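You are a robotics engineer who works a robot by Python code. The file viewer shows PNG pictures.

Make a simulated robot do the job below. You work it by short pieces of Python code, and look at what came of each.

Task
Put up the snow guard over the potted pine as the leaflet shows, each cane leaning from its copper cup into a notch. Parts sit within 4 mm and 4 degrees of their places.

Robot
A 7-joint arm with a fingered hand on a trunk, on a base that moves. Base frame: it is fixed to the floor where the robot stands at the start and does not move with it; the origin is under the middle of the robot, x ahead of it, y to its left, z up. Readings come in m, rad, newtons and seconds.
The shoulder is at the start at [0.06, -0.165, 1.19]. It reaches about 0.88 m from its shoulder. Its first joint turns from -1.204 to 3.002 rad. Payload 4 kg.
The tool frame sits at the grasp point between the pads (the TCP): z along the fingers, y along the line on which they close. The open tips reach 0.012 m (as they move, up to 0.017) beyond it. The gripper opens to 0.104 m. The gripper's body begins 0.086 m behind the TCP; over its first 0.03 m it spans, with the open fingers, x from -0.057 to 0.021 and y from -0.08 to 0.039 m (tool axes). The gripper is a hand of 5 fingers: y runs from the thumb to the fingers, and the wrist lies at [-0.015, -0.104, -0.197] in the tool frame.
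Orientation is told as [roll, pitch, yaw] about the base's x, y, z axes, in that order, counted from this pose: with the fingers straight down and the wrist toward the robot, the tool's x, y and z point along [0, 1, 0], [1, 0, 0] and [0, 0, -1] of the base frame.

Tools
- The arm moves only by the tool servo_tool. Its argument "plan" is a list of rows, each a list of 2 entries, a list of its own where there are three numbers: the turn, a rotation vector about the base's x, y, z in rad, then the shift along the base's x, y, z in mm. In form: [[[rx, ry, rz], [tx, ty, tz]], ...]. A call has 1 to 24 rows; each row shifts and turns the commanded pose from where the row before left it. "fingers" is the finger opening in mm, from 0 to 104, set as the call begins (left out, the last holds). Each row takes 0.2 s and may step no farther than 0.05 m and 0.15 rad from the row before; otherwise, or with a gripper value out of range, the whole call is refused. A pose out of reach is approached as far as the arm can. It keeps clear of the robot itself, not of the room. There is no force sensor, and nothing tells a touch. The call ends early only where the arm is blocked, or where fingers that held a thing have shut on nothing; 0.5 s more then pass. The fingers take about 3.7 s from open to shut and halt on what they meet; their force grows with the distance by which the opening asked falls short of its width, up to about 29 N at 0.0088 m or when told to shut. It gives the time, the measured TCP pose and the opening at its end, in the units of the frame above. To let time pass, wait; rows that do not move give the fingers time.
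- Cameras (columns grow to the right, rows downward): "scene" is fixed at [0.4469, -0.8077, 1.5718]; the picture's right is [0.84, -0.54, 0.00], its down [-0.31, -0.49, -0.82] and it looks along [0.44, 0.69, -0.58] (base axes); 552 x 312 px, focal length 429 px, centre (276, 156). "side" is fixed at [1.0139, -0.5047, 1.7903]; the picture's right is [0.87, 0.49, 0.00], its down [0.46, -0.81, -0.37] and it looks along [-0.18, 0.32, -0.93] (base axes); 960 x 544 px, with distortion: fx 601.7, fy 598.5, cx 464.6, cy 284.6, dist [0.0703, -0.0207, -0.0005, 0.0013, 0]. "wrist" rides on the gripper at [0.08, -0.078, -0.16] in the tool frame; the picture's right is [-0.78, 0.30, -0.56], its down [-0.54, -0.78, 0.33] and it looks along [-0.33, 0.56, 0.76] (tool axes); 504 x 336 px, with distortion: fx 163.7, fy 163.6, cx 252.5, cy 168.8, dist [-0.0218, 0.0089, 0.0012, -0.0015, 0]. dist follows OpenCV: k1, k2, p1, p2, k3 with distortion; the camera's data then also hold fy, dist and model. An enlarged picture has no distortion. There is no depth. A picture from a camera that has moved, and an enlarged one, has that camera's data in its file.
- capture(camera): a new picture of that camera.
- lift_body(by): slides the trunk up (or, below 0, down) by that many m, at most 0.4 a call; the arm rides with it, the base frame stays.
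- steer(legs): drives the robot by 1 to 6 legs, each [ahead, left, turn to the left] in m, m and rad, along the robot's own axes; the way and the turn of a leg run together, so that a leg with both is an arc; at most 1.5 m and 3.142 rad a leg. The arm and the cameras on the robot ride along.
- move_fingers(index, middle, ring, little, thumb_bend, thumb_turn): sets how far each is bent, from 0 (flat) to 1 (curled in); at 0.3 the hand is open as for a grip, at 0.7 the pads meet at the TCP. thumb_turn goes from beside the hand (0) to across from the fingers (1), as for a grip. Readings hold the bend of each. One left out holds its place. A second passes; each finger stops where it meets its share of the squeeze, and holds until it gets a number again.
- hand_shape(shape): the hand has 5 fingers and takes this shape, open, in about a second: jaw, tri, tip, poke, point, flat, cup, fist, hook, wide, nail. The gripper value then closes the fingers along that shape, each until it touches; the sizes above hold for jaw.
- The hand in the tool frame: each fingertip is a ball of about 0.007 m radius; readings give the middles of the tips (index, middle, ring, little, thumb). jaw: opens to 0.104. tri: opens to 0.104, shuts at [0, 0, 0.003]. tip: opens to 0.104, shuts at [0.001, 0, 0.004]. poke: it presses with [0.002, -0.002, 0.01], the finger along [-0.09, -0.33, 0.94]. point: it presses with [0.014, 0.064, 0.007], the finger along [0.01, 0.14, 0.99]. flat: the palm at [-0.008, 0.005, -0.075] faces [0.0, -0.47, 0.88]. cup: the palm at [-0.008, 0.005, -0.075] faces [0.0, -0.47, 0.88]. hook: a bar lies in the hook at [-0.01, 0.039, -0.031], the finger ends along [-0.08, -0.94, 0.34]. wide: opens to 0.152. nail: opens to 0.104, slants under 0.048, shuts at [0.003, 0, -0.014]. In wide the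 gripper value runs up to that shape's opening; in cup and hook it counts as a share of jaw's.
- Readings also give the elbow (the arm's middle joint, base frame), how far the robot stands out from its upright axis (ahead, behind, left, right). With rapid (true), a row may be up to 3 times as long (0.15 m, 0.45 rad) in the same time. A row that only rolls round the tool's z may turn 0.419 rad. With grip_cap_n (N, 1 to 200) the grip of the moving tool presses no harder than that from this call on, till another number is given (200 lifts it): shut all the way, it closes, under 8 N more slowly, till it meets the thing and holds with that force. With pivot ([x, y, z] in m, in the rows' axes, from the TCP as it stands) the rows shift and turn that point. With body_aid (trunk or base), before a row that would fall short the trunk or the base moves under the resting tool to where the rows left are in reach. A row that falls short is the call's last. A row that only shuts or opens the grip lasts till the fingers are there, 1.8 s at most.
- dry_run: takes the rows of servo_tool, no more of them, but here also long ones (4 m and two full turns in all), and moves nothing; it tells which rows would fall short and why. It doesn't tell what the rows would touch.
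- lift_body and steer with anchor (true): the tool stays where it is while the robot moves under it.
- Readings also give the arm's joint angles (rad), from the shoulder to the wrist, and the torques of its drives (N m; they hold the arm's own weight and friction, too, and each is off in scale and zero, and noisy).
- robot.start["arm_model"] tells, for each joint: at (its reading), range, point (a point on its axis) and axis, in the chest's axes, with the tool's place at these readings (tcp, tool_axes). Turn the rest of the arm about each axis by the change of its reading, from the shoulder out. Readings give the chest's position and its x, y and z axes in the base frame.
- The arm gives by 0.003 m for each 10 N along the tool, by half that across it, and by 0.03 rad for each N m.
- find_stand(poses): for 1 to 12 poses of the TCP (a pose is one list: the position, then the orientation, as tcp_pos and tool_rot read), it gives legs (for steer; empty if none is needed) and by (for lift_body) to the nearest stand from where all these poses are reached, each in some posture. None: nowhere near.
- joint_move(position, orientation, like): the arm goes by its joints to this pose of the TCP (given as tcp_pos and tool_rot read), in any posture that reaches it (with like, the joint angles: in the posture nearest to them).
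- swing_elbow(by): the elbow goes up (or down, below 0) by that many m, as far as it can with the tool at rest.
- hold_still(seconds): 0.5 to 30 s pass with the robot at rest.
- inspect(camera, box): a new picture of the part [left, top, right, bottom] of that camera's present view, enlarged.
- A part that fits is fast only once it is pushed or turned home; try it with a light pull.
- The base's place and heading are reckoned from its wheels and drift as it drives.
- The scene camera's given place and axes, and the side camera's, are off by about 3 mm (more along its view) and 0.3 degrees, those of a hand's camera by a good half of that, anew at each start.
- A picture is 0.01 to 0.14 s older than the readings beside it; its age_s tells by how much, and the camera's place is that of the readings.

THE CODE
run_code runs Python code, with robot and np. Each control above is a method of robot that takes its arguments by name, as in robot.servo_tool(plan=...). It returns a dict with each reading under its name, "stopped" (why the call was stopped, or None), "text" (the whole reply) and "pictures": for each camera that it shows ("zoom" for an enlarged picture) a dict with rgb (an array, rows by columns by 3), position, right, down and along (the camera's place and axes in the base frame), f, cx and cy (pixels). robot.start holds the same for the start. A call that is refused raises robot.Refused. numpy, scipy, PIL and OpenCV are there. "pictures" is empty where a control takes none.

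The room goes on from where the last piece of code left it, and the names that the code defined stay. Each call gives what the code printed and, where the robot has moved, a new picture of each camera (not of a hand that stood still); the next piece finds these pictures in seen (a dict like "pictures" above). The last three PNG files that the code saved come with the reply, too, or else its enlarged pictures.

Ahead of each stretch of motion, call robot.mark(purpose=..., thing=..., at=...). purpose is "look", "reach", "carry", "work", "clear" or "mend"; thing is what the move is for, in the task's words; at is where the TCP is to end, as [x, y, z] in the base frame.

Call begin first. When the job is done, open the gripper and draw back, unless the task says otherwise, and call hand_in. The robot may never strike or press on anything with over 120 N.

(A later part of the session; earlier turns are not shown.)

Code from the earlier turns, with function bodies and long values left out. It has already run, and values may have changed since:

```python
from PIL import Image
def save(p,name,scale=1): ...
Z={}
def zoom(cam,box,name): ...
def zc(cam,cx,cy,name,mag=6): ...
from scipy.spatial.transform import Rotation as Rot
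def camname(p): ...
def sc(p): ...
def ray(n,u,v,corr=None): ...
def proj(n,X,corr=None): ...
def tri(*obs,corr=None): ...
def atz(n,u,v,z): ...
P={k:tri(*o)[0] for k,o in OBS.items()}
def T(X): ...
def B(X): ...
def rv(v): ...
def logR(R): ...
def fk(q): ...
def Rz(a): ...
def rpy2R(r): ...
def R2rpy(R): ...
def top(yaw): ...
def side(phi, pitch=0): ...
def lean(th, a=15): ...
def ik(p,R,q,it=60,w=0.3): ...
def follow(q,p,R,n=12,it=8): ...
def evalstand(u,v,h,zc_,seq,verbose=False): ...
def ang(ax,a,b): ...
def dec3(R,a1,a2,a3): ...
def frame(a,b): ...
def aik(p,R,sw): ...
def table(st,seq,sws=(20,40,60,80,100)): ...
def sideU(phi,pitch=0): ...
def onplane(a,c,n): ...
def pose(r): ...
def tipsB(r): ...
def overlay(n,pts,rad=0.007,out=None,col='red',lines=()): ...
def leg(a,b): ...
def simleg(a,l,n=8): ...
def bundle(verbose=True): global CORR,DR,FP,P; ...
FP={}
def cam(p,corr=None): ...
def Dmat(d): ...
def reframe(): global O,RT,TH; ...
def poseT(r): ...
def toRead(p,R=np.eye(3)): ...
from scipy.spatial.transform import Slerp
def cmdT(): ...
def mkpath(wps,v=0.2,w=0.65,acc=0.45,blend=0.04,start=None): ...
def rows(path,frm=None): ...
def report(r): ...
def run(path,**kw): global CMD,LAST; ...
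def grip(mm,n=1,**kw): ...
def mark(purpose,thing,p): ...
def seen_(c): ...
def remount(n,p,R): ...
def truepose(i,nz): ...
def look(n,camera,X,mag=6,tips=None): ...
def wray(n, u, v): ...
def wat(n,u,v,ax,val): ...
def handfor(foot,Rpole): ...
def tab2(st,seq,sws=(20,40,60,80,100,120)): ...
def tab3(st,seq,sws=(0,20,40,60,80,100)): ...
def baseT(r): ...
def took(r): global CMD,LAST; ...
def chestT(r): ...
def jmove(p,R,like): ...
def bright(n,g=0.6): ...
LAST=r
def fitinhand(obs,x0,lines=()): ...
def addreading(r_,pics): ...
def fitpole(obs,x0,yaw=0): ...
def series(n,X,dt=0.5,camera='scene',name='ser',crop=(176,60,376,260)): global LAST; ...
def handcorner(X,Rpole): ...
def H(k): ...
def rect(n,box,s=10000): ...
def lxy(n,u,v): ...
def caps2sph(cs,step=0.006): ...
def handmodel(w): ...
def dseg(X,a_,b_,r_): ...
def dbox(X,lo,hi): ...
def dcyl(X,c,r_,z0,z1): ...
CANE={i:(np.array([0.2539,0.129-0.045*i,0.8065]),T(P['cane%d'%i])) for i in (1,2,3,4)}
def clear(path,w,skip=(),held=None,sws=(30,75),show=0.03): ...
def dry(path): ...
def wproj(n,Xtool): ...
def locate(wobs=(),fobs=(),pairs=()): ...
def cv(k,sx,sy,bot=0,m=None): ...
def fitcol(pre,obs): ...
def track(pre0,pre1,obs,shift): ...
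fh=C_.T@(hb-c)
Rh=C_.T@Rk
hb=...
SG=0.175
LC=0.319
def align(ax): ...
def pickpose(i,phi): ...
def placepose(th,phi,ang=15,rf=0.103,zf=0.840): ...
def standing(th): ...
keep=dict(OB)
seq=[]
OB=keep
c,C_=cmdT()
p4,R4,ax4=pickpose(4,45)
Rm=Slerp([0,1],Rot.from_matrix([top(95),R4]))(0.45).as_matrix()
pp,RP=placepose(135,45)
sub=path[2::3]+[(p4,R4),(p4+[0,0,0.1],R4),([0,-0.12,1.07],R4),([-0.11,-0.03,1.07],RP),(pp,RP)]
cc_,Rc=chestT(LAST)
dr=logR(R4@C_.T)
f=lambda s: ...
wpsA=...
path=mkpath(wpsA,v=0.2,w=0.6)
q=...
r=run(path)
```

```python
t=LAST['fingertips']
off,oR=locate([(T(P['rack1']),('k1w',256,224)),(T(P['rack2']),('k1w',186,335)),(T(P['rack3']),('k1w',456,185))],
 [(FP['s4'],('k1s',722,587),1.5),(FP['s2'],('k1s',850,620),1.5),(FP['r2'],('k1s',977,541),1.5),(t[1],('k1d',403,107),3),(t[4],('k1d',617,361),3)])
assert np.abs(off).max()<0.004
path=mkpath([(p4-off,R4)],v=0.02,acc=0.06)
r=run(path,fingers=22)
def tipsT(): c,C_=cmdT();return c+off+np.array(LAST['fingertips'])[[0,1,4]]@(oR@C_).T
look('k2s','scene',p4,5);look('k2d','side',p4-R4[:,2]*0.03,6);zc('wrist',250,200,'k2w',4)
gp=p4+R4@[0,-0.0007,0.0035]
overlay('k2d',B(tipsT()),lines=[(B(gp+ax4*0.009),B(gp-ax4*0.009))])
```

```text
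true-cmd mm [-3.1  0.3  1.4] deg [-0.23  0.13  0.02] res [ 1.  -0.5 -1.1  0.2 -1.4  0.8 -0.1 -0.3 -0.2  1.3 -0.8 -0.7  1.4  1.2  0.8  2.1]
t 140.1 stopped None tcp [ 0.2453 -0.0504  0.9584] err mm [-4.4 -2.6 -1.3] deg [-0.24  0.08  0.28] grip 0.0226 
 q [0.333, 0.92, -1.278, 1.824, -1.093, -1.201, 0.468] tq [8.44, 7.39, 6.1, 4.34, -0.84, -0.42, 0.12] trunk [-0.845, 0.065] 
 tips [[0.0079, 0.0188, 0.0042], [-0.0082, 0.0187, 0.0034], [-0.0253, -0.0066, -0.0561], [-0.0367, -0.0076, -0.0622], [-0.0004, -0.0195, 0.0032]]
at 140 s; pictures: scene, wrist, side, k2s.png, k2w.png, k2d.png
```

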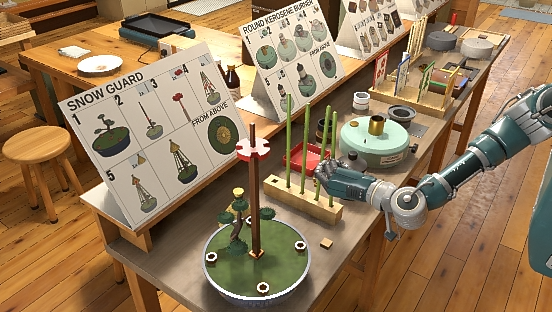

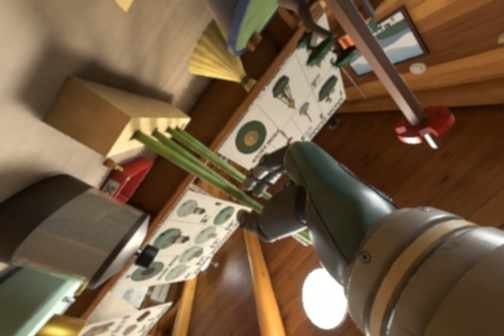

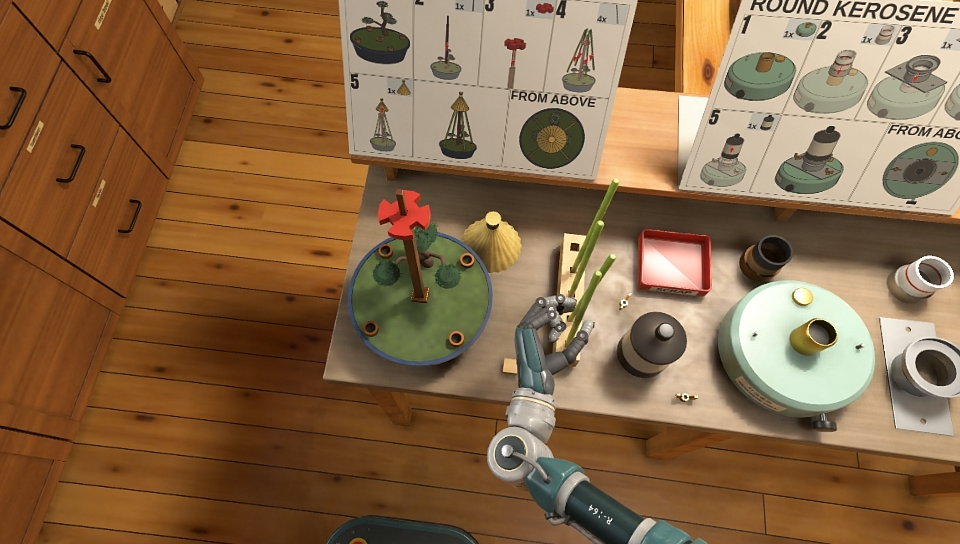

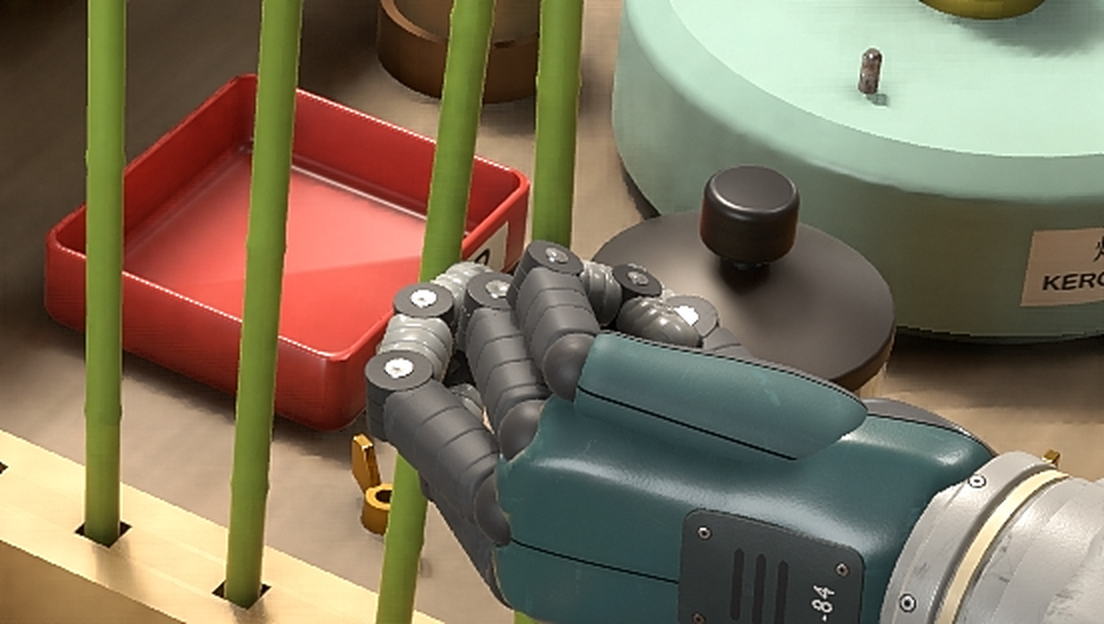

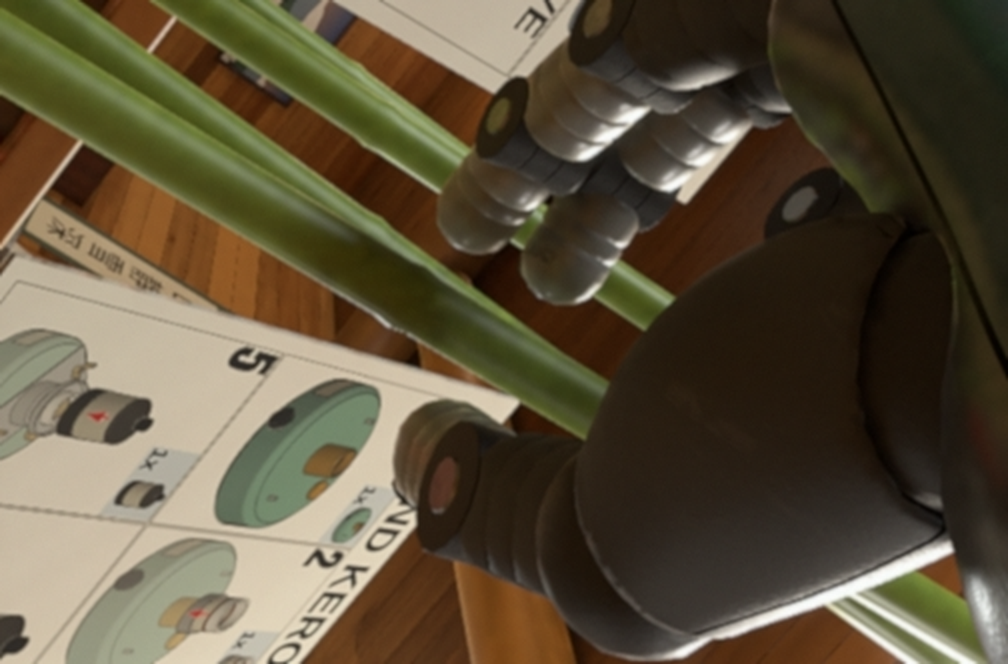

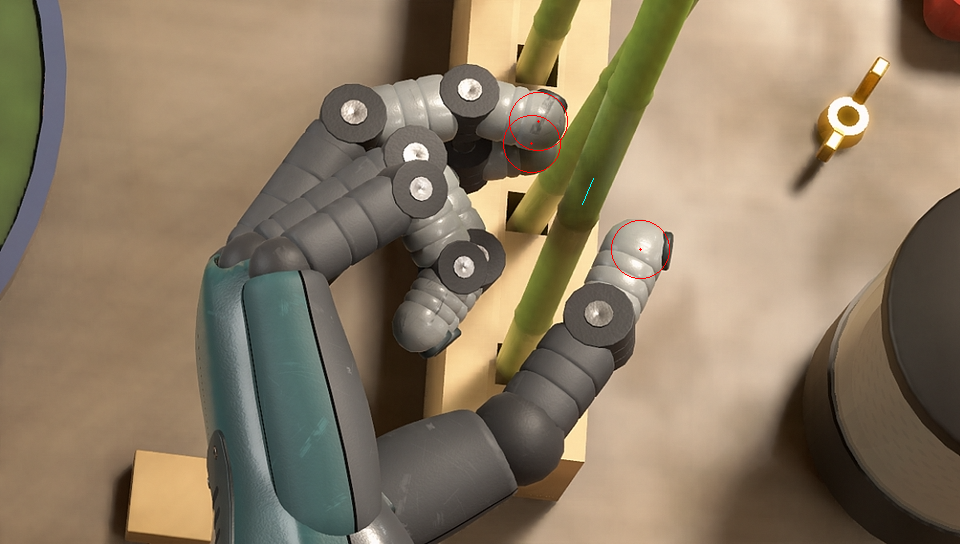

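```python
r=grip(0,1,grip_cap_n=5)
look('k3d','side',p4-R4[:,2]*0.03,6);zc('wrist',250,200,'k3w',4)
mark('carry','cane',pp)
c,C_=cmdT()
if r['fingertips'][0][1]<0.0125:
    r=run(mkpath([(c+ax4*0.025,C_)],v=0.03,acc=0.08))
    look('k4d','side',p4-R4[:,2]*0.03,6);zc('wrist',250,200,'k4w',4)
```

```text
t 141.6 stopped None tcp [ 0.2451 -0.0505  0.9584] err mm [-4.5 -2.7 -1.3] deg [-0.24  0.08  0.28] grip 0.0073 
 q [0.333, 0.92, -1.278, 1.824, -1.093, -1.201, 0.468] tq [8.3, 7.99, 6.16, 4.32, -0.9, -0.46, 0.14] trunk [-0.845, 0.065] 
 tips [[0.0083, 0.0085, 0.0035], [-0.008, 0.0091, 0.0041], [-0.0253, -0.0065, -0.0595], [-0.0356, -0.0067, -0.0648], [0.0, -0.0117, 0.0031]]
t 143.2 stopped None tcp [ 0.2449 -0.0482  0.9835] err mm [-4.  -1.3 -1.2] deg [-0.24  0.08  0.28] grip 0.0072 
 q [0.344, 0.956, -1.255, 1.904, -1.045, -1.201, 0.412] tq [8.55, 8.48, 6.54, 4.48, -0.86, -0.41, 0.09] trunk [-0.845, 0.065] 
 tips [[0.0083, 0.0085, 0.0035], [-0.0081, 0.0104, 0.0042], [-0.0246, -0.006, -0.0639], [-0.0372, -0.0063, -0.0683], [0.0, -0.0117, 0.0031]]
at 143 s; pictures: scene, wrist, side, k3w.png, k4d.png, k4w.png
```

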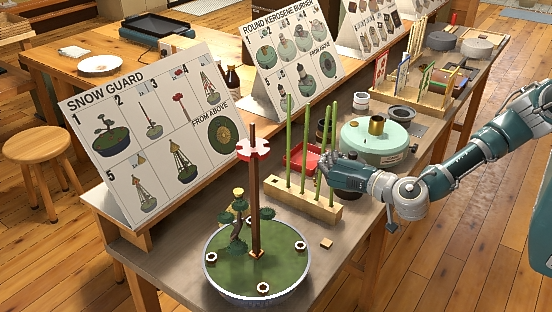

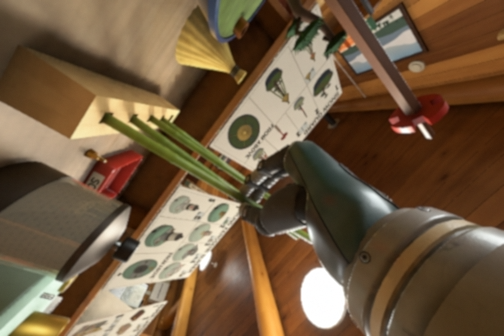

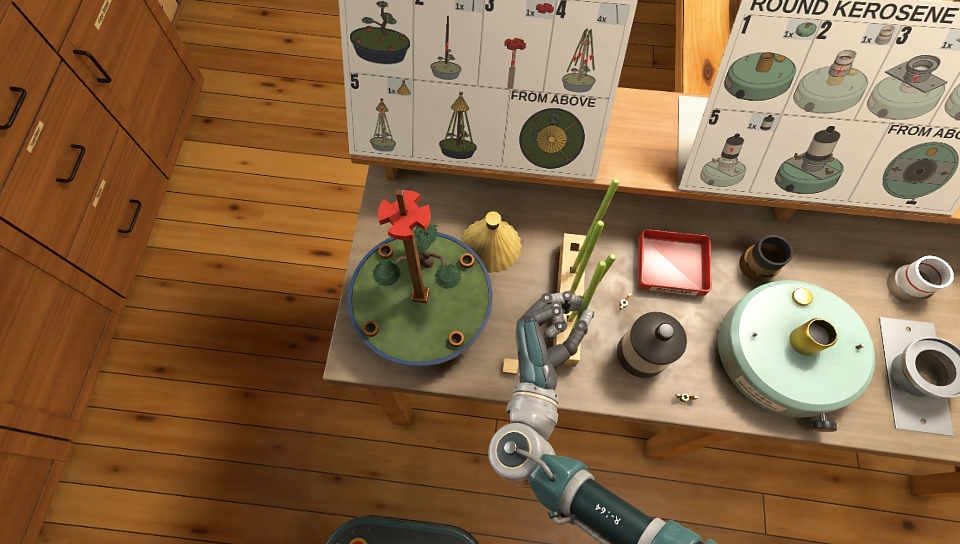

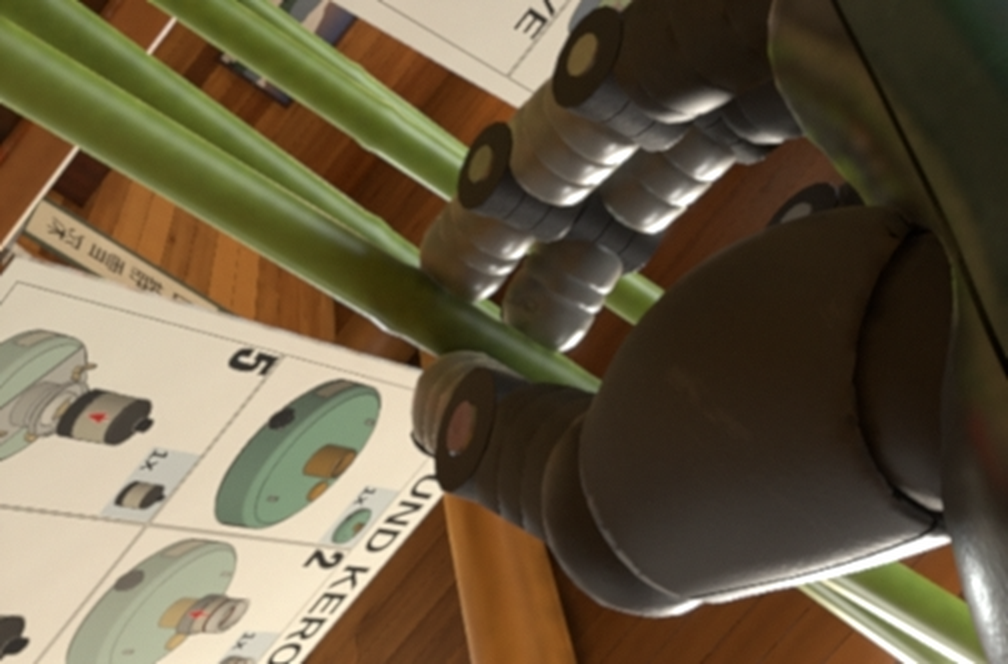

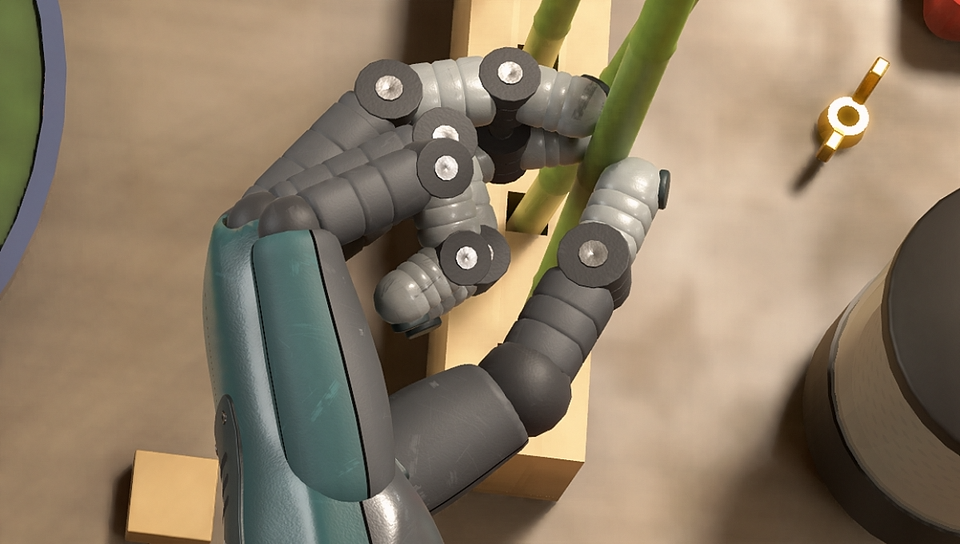

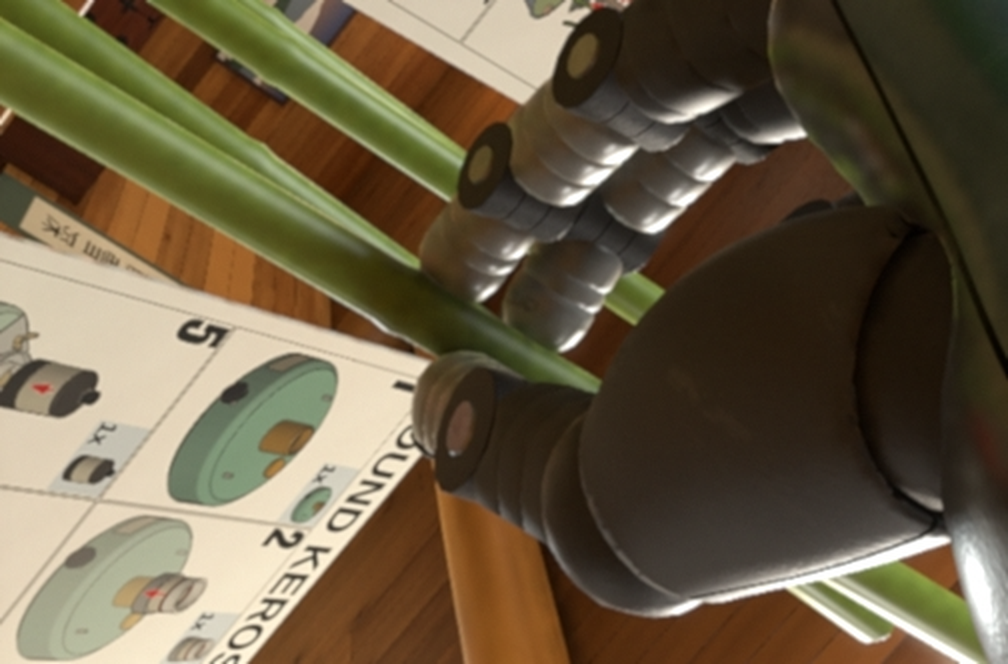

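```python
FH=np.array([SG,-0.0007,0.0035]);AH=np.array([-1.,0,0])
def hc(foot,phi,L=np.eye(3),FH_=None):
    R=L@sideU(phi);return np.array(foot)-R@FH-off,R
held=[(FH+AH*0.004,FH+AH*(LC-0.004),0.0055)]
del OB['cane4']
c,C_=cmdT()
wps=[(c+ax4*0.04,C_,0.06),hc([0.20,-0.068,0.89],50),hc([0.02,-0.075,0.925],60),hc([-0.075,-0.035,0.94],52),(*hc([-0.08,0.06,0.925],45,lean(135,6)),0.12),(*hc([-0.0715,0.0715,0.862],45,lean(135,10)),0.07)]
path=mkpath(wps,v=0.19,w=0.6,acc=0.3,blend=0.04);clear(path[3:],8,held=held);print(len(path));print(np.round([p+off+R@FH for p,R in path],3));dry(path)
```

```text
clear: pot 6mm(held@20), tree 12mm(held@13), collar 13mm(held@20), cane3 19mm(finger@0), rack 20mm(held@0) | rows 21
24
[[ 0.254 -0.051  0.817]
 [ 0.253 -0.05   0.828]
 [ 0.252 -0.05   0.839]
 [ 0.249 -0.051  0.849]
 [ 0.238 -0.055  0.862]
 [ 0.215 -0.062  0.878]
 [ 0.182 -0.068  0.893]
 [ 0.147 -0.07   0.9  ]
 [ 0.111 -0.071  0.907]
 [ 0.075 -0.073  0.914]
 [ 0.039 -0.073  0.921]
 [ 0.005 -0.067  0.927]
 [-0.029 -0.054  0.933]
 [-0.057 -0.039  0.937]
 [-0.071 -0.02   0.936]
 [-0.077  0.001  0.934]
 [-0.078  0.027  0.93 ]
 [-0.079  0.047  0.922]
 [-0.078  0.057  0.914]
 [-0.077  0.063  0.904]
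 [-0.076  0.066  0.892]
 [-0.074  0.068  0.88 ]
 [-0.072  0.071  0.867]
 [-0.072  0.072  0.862]]
every row is in reach
at 143 s; pictures: scene, wrist, side
```

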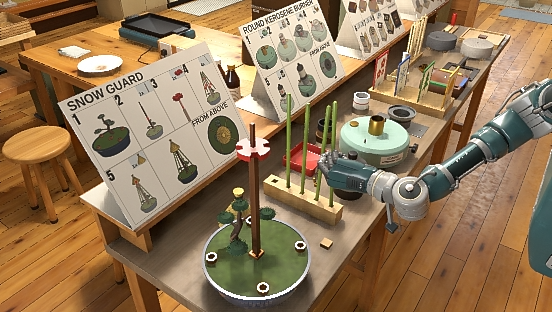

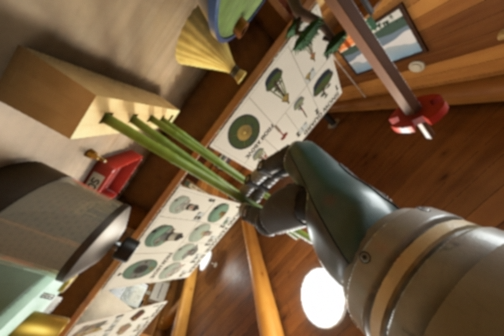

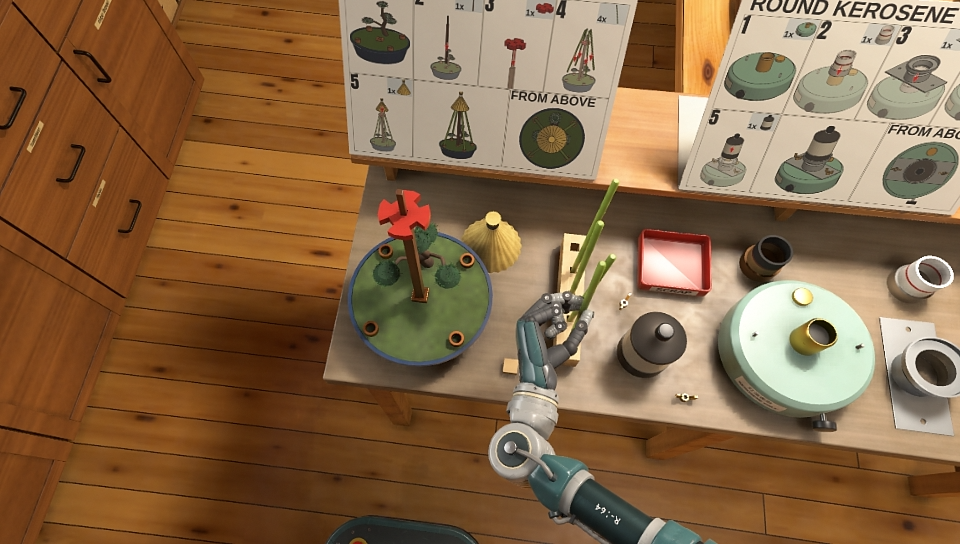

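```python
wps=[(c+ax4*0.04,C_,0.06),hc([0.20,-0.068,0.89],50),hc([0.02,-0.08,0.925],60),hc([-0.08,-0.04,0.94],52),(*hc([-0.083,0.06,0.928],45,lean(135,5)),0.13),(*hc([-0.0715,0.0715,0.862],45,lean(135,9)),0.075)]
path=mkpath(wps,v=0.19,w=0.6,acc=0.3,blend=0.04);clear(path[3:],8,held=held);assert len(path)<=24
r=run(path)
def views(n,th):
    d=Rz(th)[:,0]
    look(n+'s','scene',d*0.1+[0,0,0.86],6);look(n+'d','side',d*0.1+[0,0,0.86],6)
    look(n+'t','scene',d*0.03+[0,0,1.15],6);look(n+'u','side',d*0.03+[0,0,1.15],6)
    a_=np.asarray(save(Z[n+'s'],'_t.jpg',2))[:544,:960];b_=np.asarray(save(Z[n+'t'],'_t.jpg',2))[:544,:960]
    im=np.vstack([np.hstack([a_[:,300:800],np.asarray(Z[n+'d']['rgb'])[:,200:700]]),np.hstack([b_[:,300:800],np.asarray(Z[n+'u']['rgb'])[:,200:700]])[:500]]).astype(np.uint8)
    import os
    for k in 'sdtu': os.remove(n+k+'.png')
    zc('wrist',105,115,n+'w',4);Image.fromarray(im).save(n+'.png')
def mo(n,u,v):   # mosaic pixel -> observation
    if v<544: return (n+'s',u+300,v) if u<500 else (n+'d',u-300,v)
    return (n+'t',u+300,v-544) if u<500 else (n+'u',u-300,v-544)
views('n1',135)
```

```text
clear: pot 6mm(held@20), tree 15mm(held@13), collar 17mm(held@20), cane3 19mm(finger@0), rack 20mm(held@0) | rows 21
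t 148.3 stopped None tcp [-0.0552  0.0467  1.0346] err mm [-3.2 -3.1  1. ] deg [-0.2  -0.3   0.28] grip 0.0072 
 q [0.585, 0.113, -1.272, 1.41, -1.096, -1.323, 0.209] tq [13.45, -3.71, 5.23, 5.5, -1.08, 0.01, 0.18] trunk [-0.845, 0.065] 
 tips [[0.0083, 0.0085, 0.0035], [-0.0077, 0.0088, 0.0043], [-0.0246, -0.006, -0.0639], [-0.0372, -0.0063, -0.0683], [0.0, -0.0117, 0.0031]]
at 148 s; pictures: scene, wrist, side, n1w.png, n1.png
```

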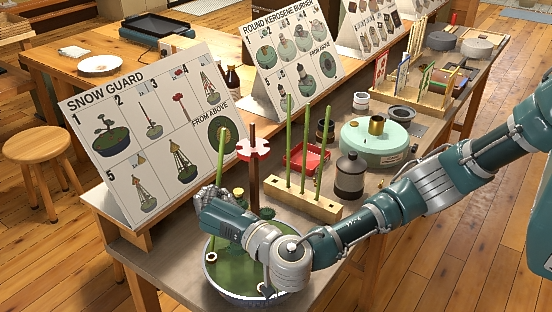

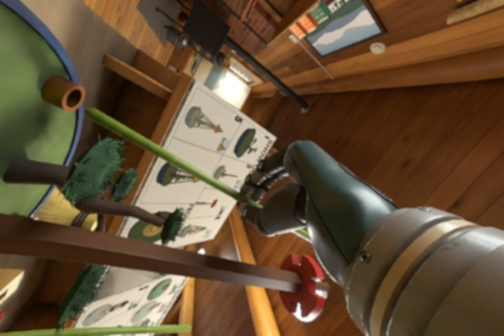

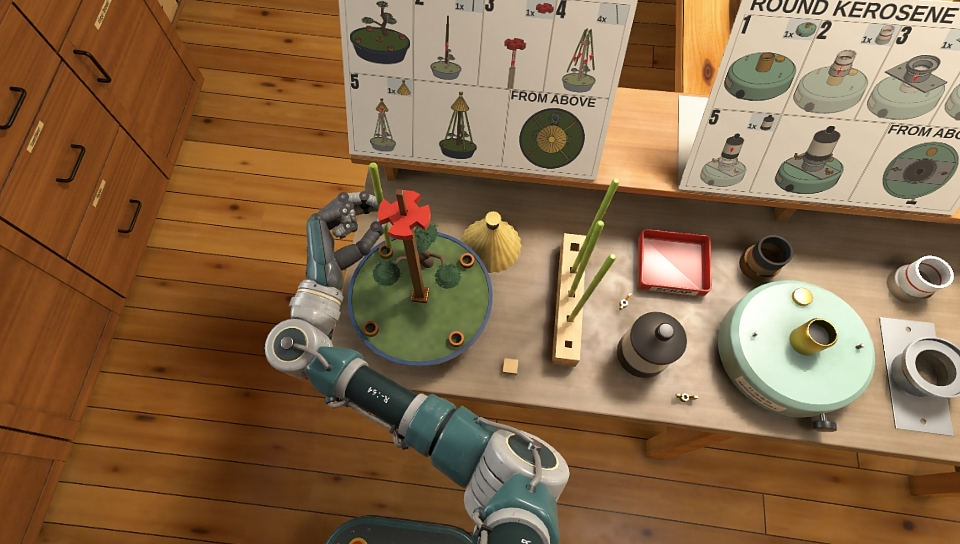

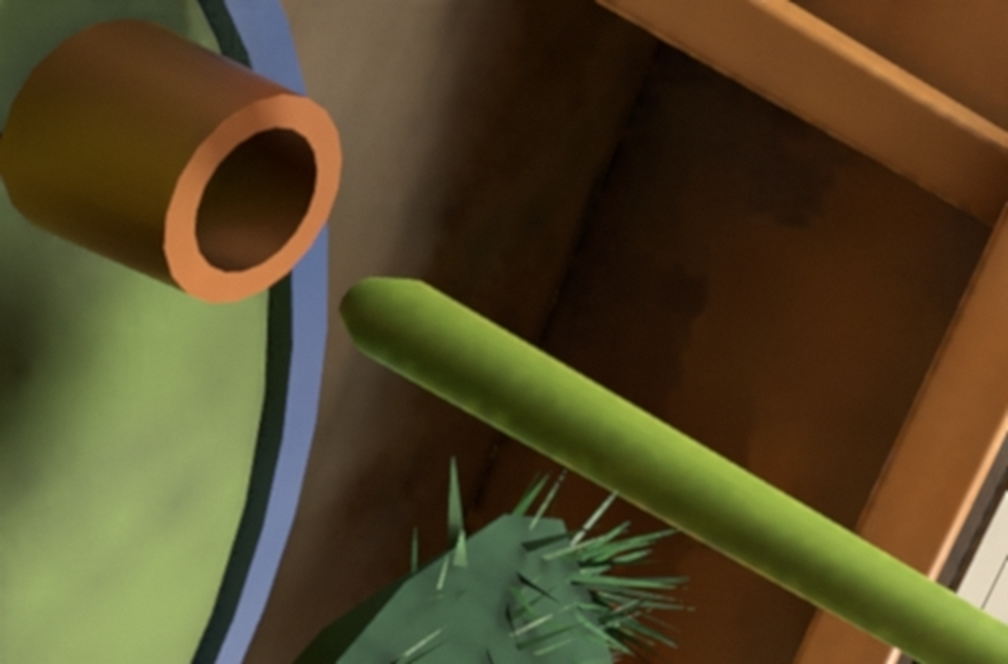

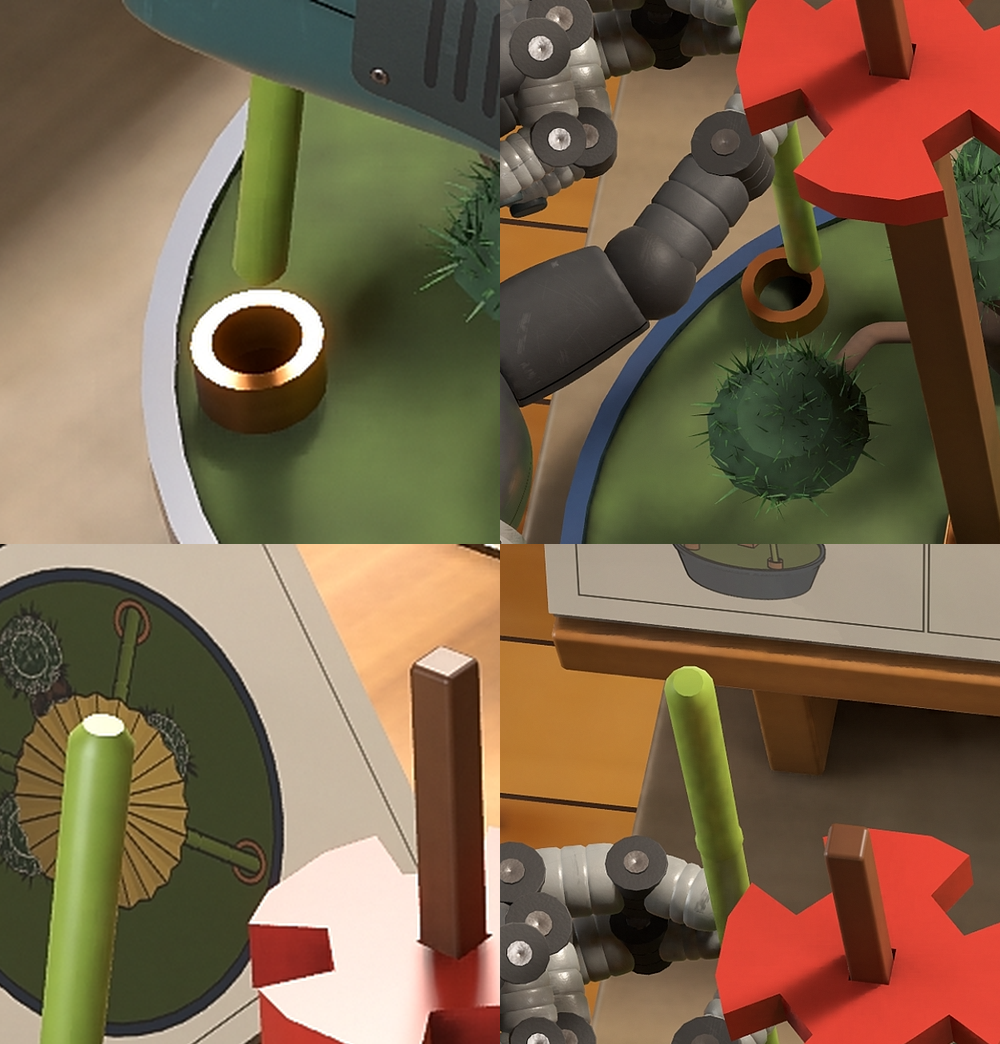

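```python
def setcane(foot,tip):
    global fh,Rh,LCm
    ax=tip-foot;LCm=np.linalg.norm(ax);c,C_=cmdT();fh=C_.T@(foot-c);Rh=C_.T@align(ax)
    print('foot',foot,'top',tip,'len',round(LCm,4),'lean',np.degrees(np.arccos(ax[2]/LCm)).round(1),'bearing',np.degrees(np.arctan2(-ax[1],-ax[0])).round(1),'grip pt',C_.T@(foot+ax/LCm*SG-c-off))
f_,e1=tri(mo('n1',259,272),mo('n1',805,263));t_,e2=tri(mo('n1',102,724),mo('n1',687,682));print(e1,e2)
setcane(T(f_),T(t_))
def cpose(th,rf,z,ang): return handfor(Rz(th)@[rf,0,z],lean(th,ang))
path=mkpath([cpose(135,0.1003,0.857,10),cpose(135,0.1012,0.8445,12.3)],v=0.025,w=0.12,acc=0.05,blend=0.003)
clear([(p+off,R) for p,R in path],8)
r=run(path);views('n2',135)
```

```text
1.133681906550672 -0.017572714598990735
foot [-0.0637  0.0747  0.8615] top [-0.0385  0.0336  1.1777] len 0.3199 lean 8.7 bearing 121.5 grip pt [ 0.0001 -0.0023  0.0051]
clear:  | rows 8
t 150.2 stopped None tcp [-0.0517  0.0389  1.014 ] err mm [-4.4 -3.9 -0.7] deg [-0.16 -0.15  0.13] grip 0.0072 
 q [0.552, 0.119, -1.278, 1.384, -1.147, -1.325, 0.332] tq [12.55, -3.25, 4.87, 5.52, -1.06, -0.1, 0.18] trunk [-0.845, 0.065] 
 tips [[0.0083, 0.0085, 0.0035], [-0.0077, 0.0088, 0.0043], [-0.0246, -0.006, -0.0639], [-0.0372, -0.0063, -0.0683], [0.0, -0.0117, 0.0031]]
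at 150 s; pictures: scene, wrist, side, n2w.png, n2.png
```

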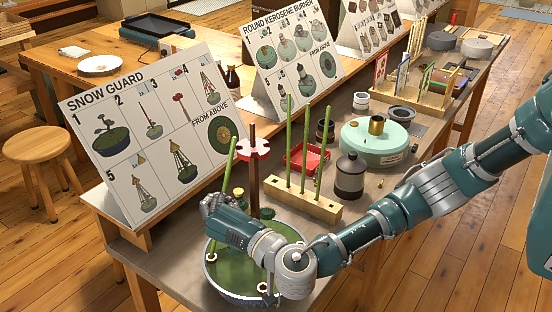

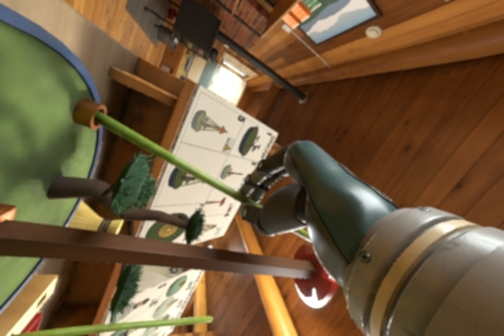

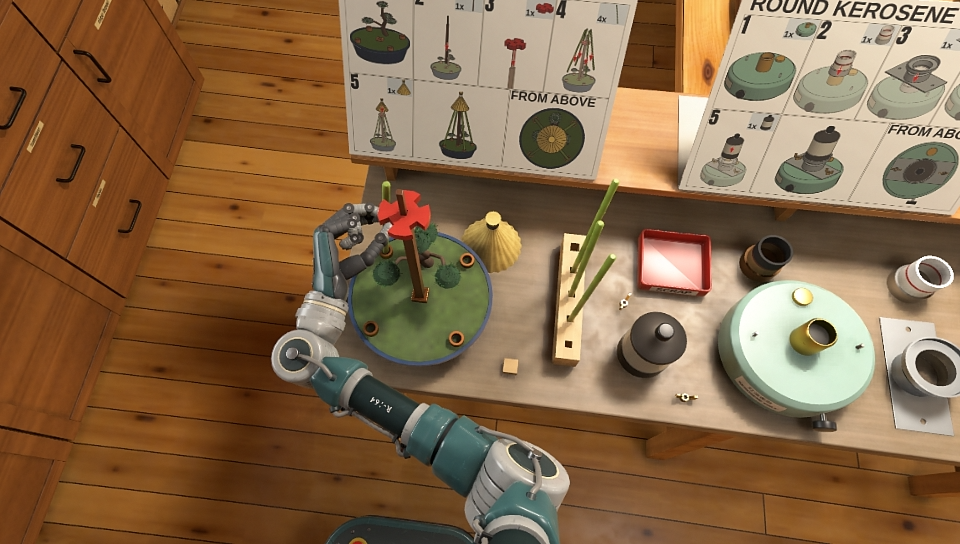

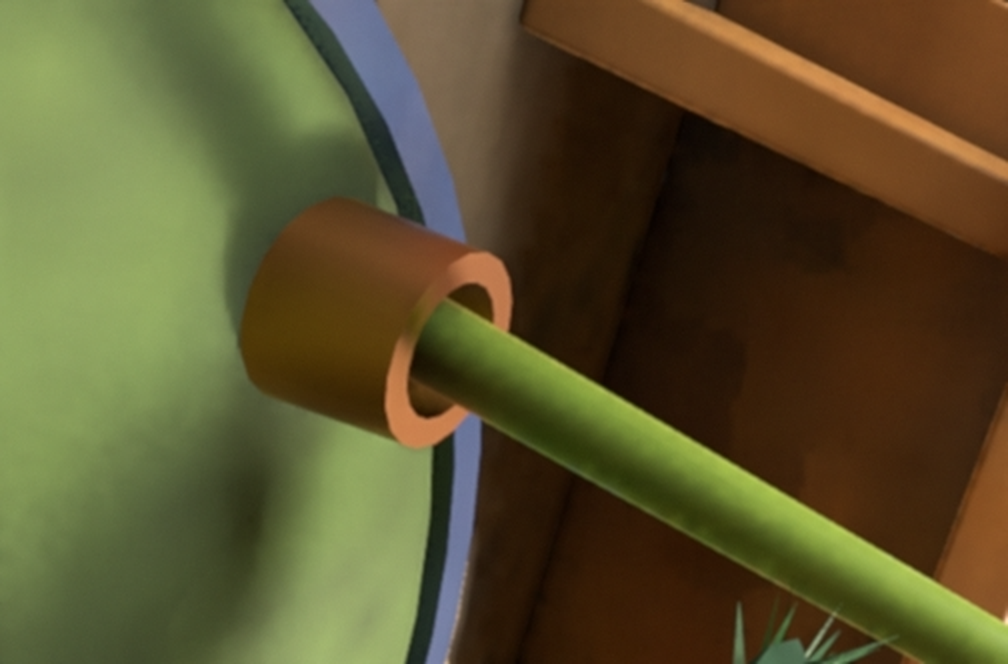

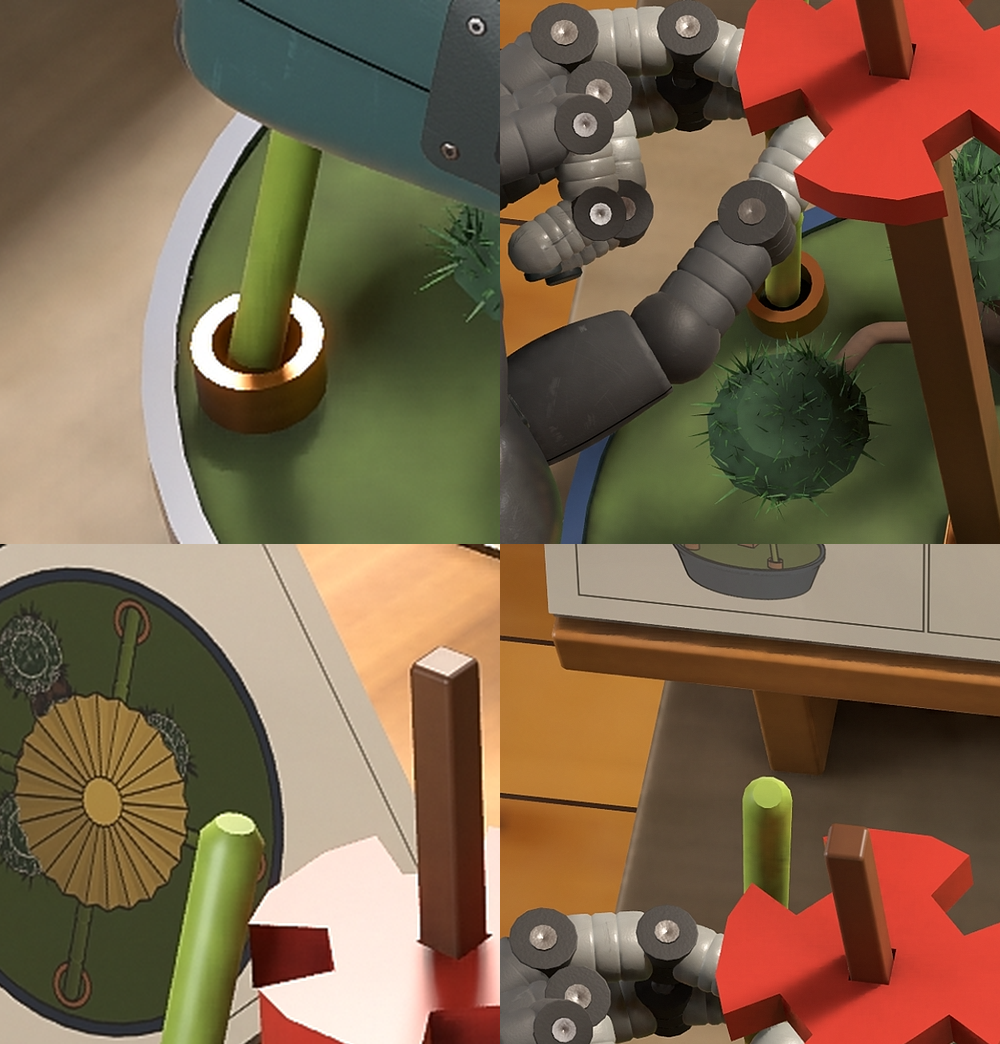

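```python
import inspect
t,e=tri(mo('n2',235,824),mo('n2',767.5,793)); print(T(t),e)
print(fh,Rh,off)
views('n3',135)
```

```text
[-0.0231  0.0228  1.1564] -0.40203791085194474
[ 0.174  -0.0014  0.0092] [[-0.0321 -0.0175 -0.9993]
 [-0.705   0.7091  0.0102]
 [ 0.7085  0.7048 -0.0351]] [-0.0031  0.0003  0.0014]
at 150 s; pictures: n3w.png, n3.png
```

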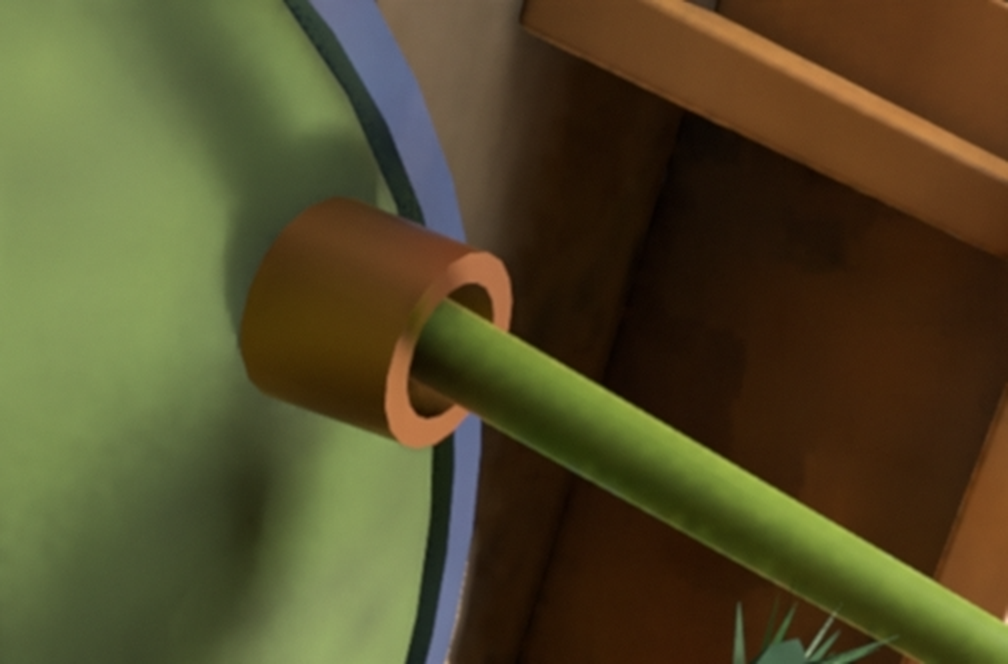

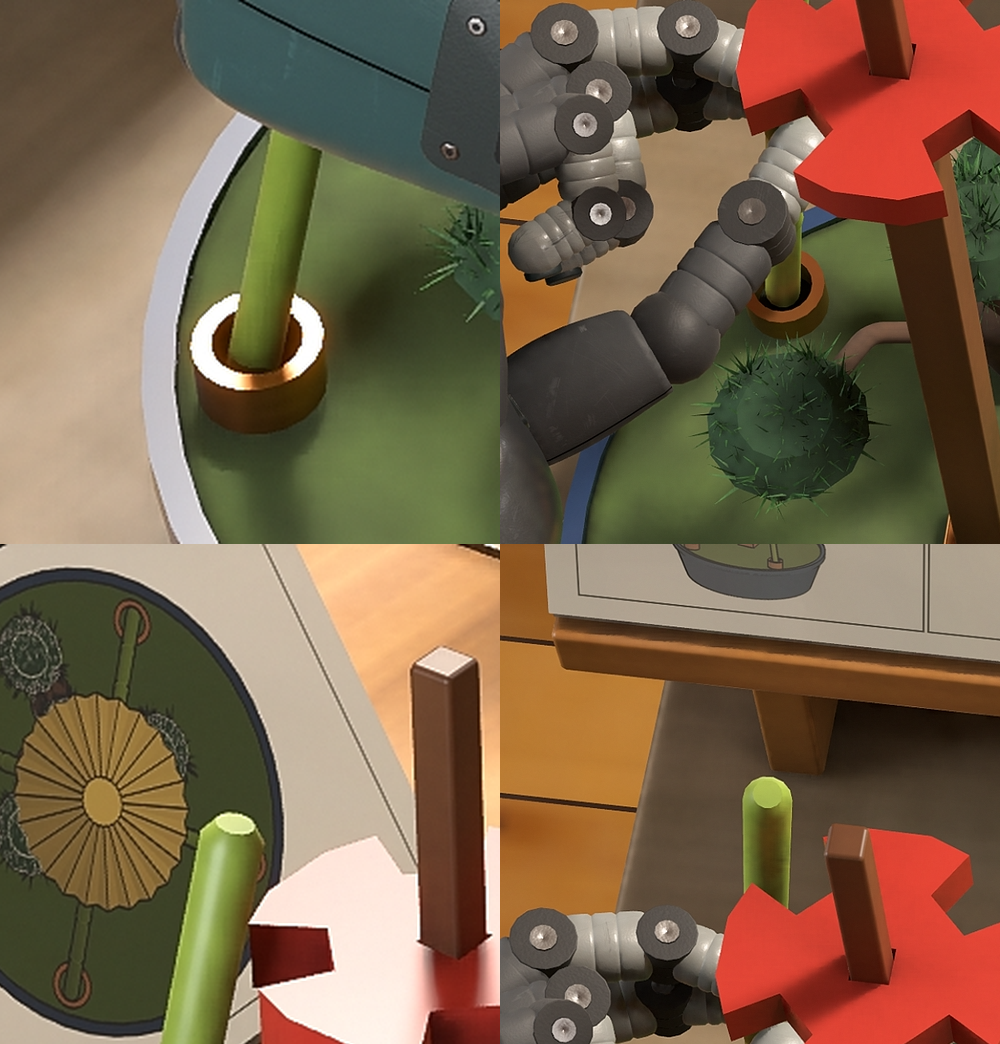

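```python
pf=cpose(135,0.1026,0.8408,14.8)
path=mkpath([pf],v=0.015,w=0.06)
mark('carry','cane',pf[0]);run(path);views('n4',135)
```

```text
t 151.3 stopped None tcp [-0.047   0.0364  1.0093] err mm [-3.9 -2.3  0.1] deg [-0.06 -0.06  0.13] grip 0.0072 
 q [0.539, 0.126, -1.285, 1.375, -1.183, -1.332, 0.398] tq [12.22, -3.46, 4.73, 5.05, -1.06, -0.19, 0.21] trunk [-0.845, 0.065] 
 tips [[0.0083, 0.0085, 0.0035], [-0.0077, 0.0088, 0.0043], [-0.0246, -0.006, -0.0639], [-0.0372, -0.0063, -0.0683], [0.0, -0.0117, 0.0031]]
at 151 s; pictures: scene, wrist, side, n4w.png, n4.png
```

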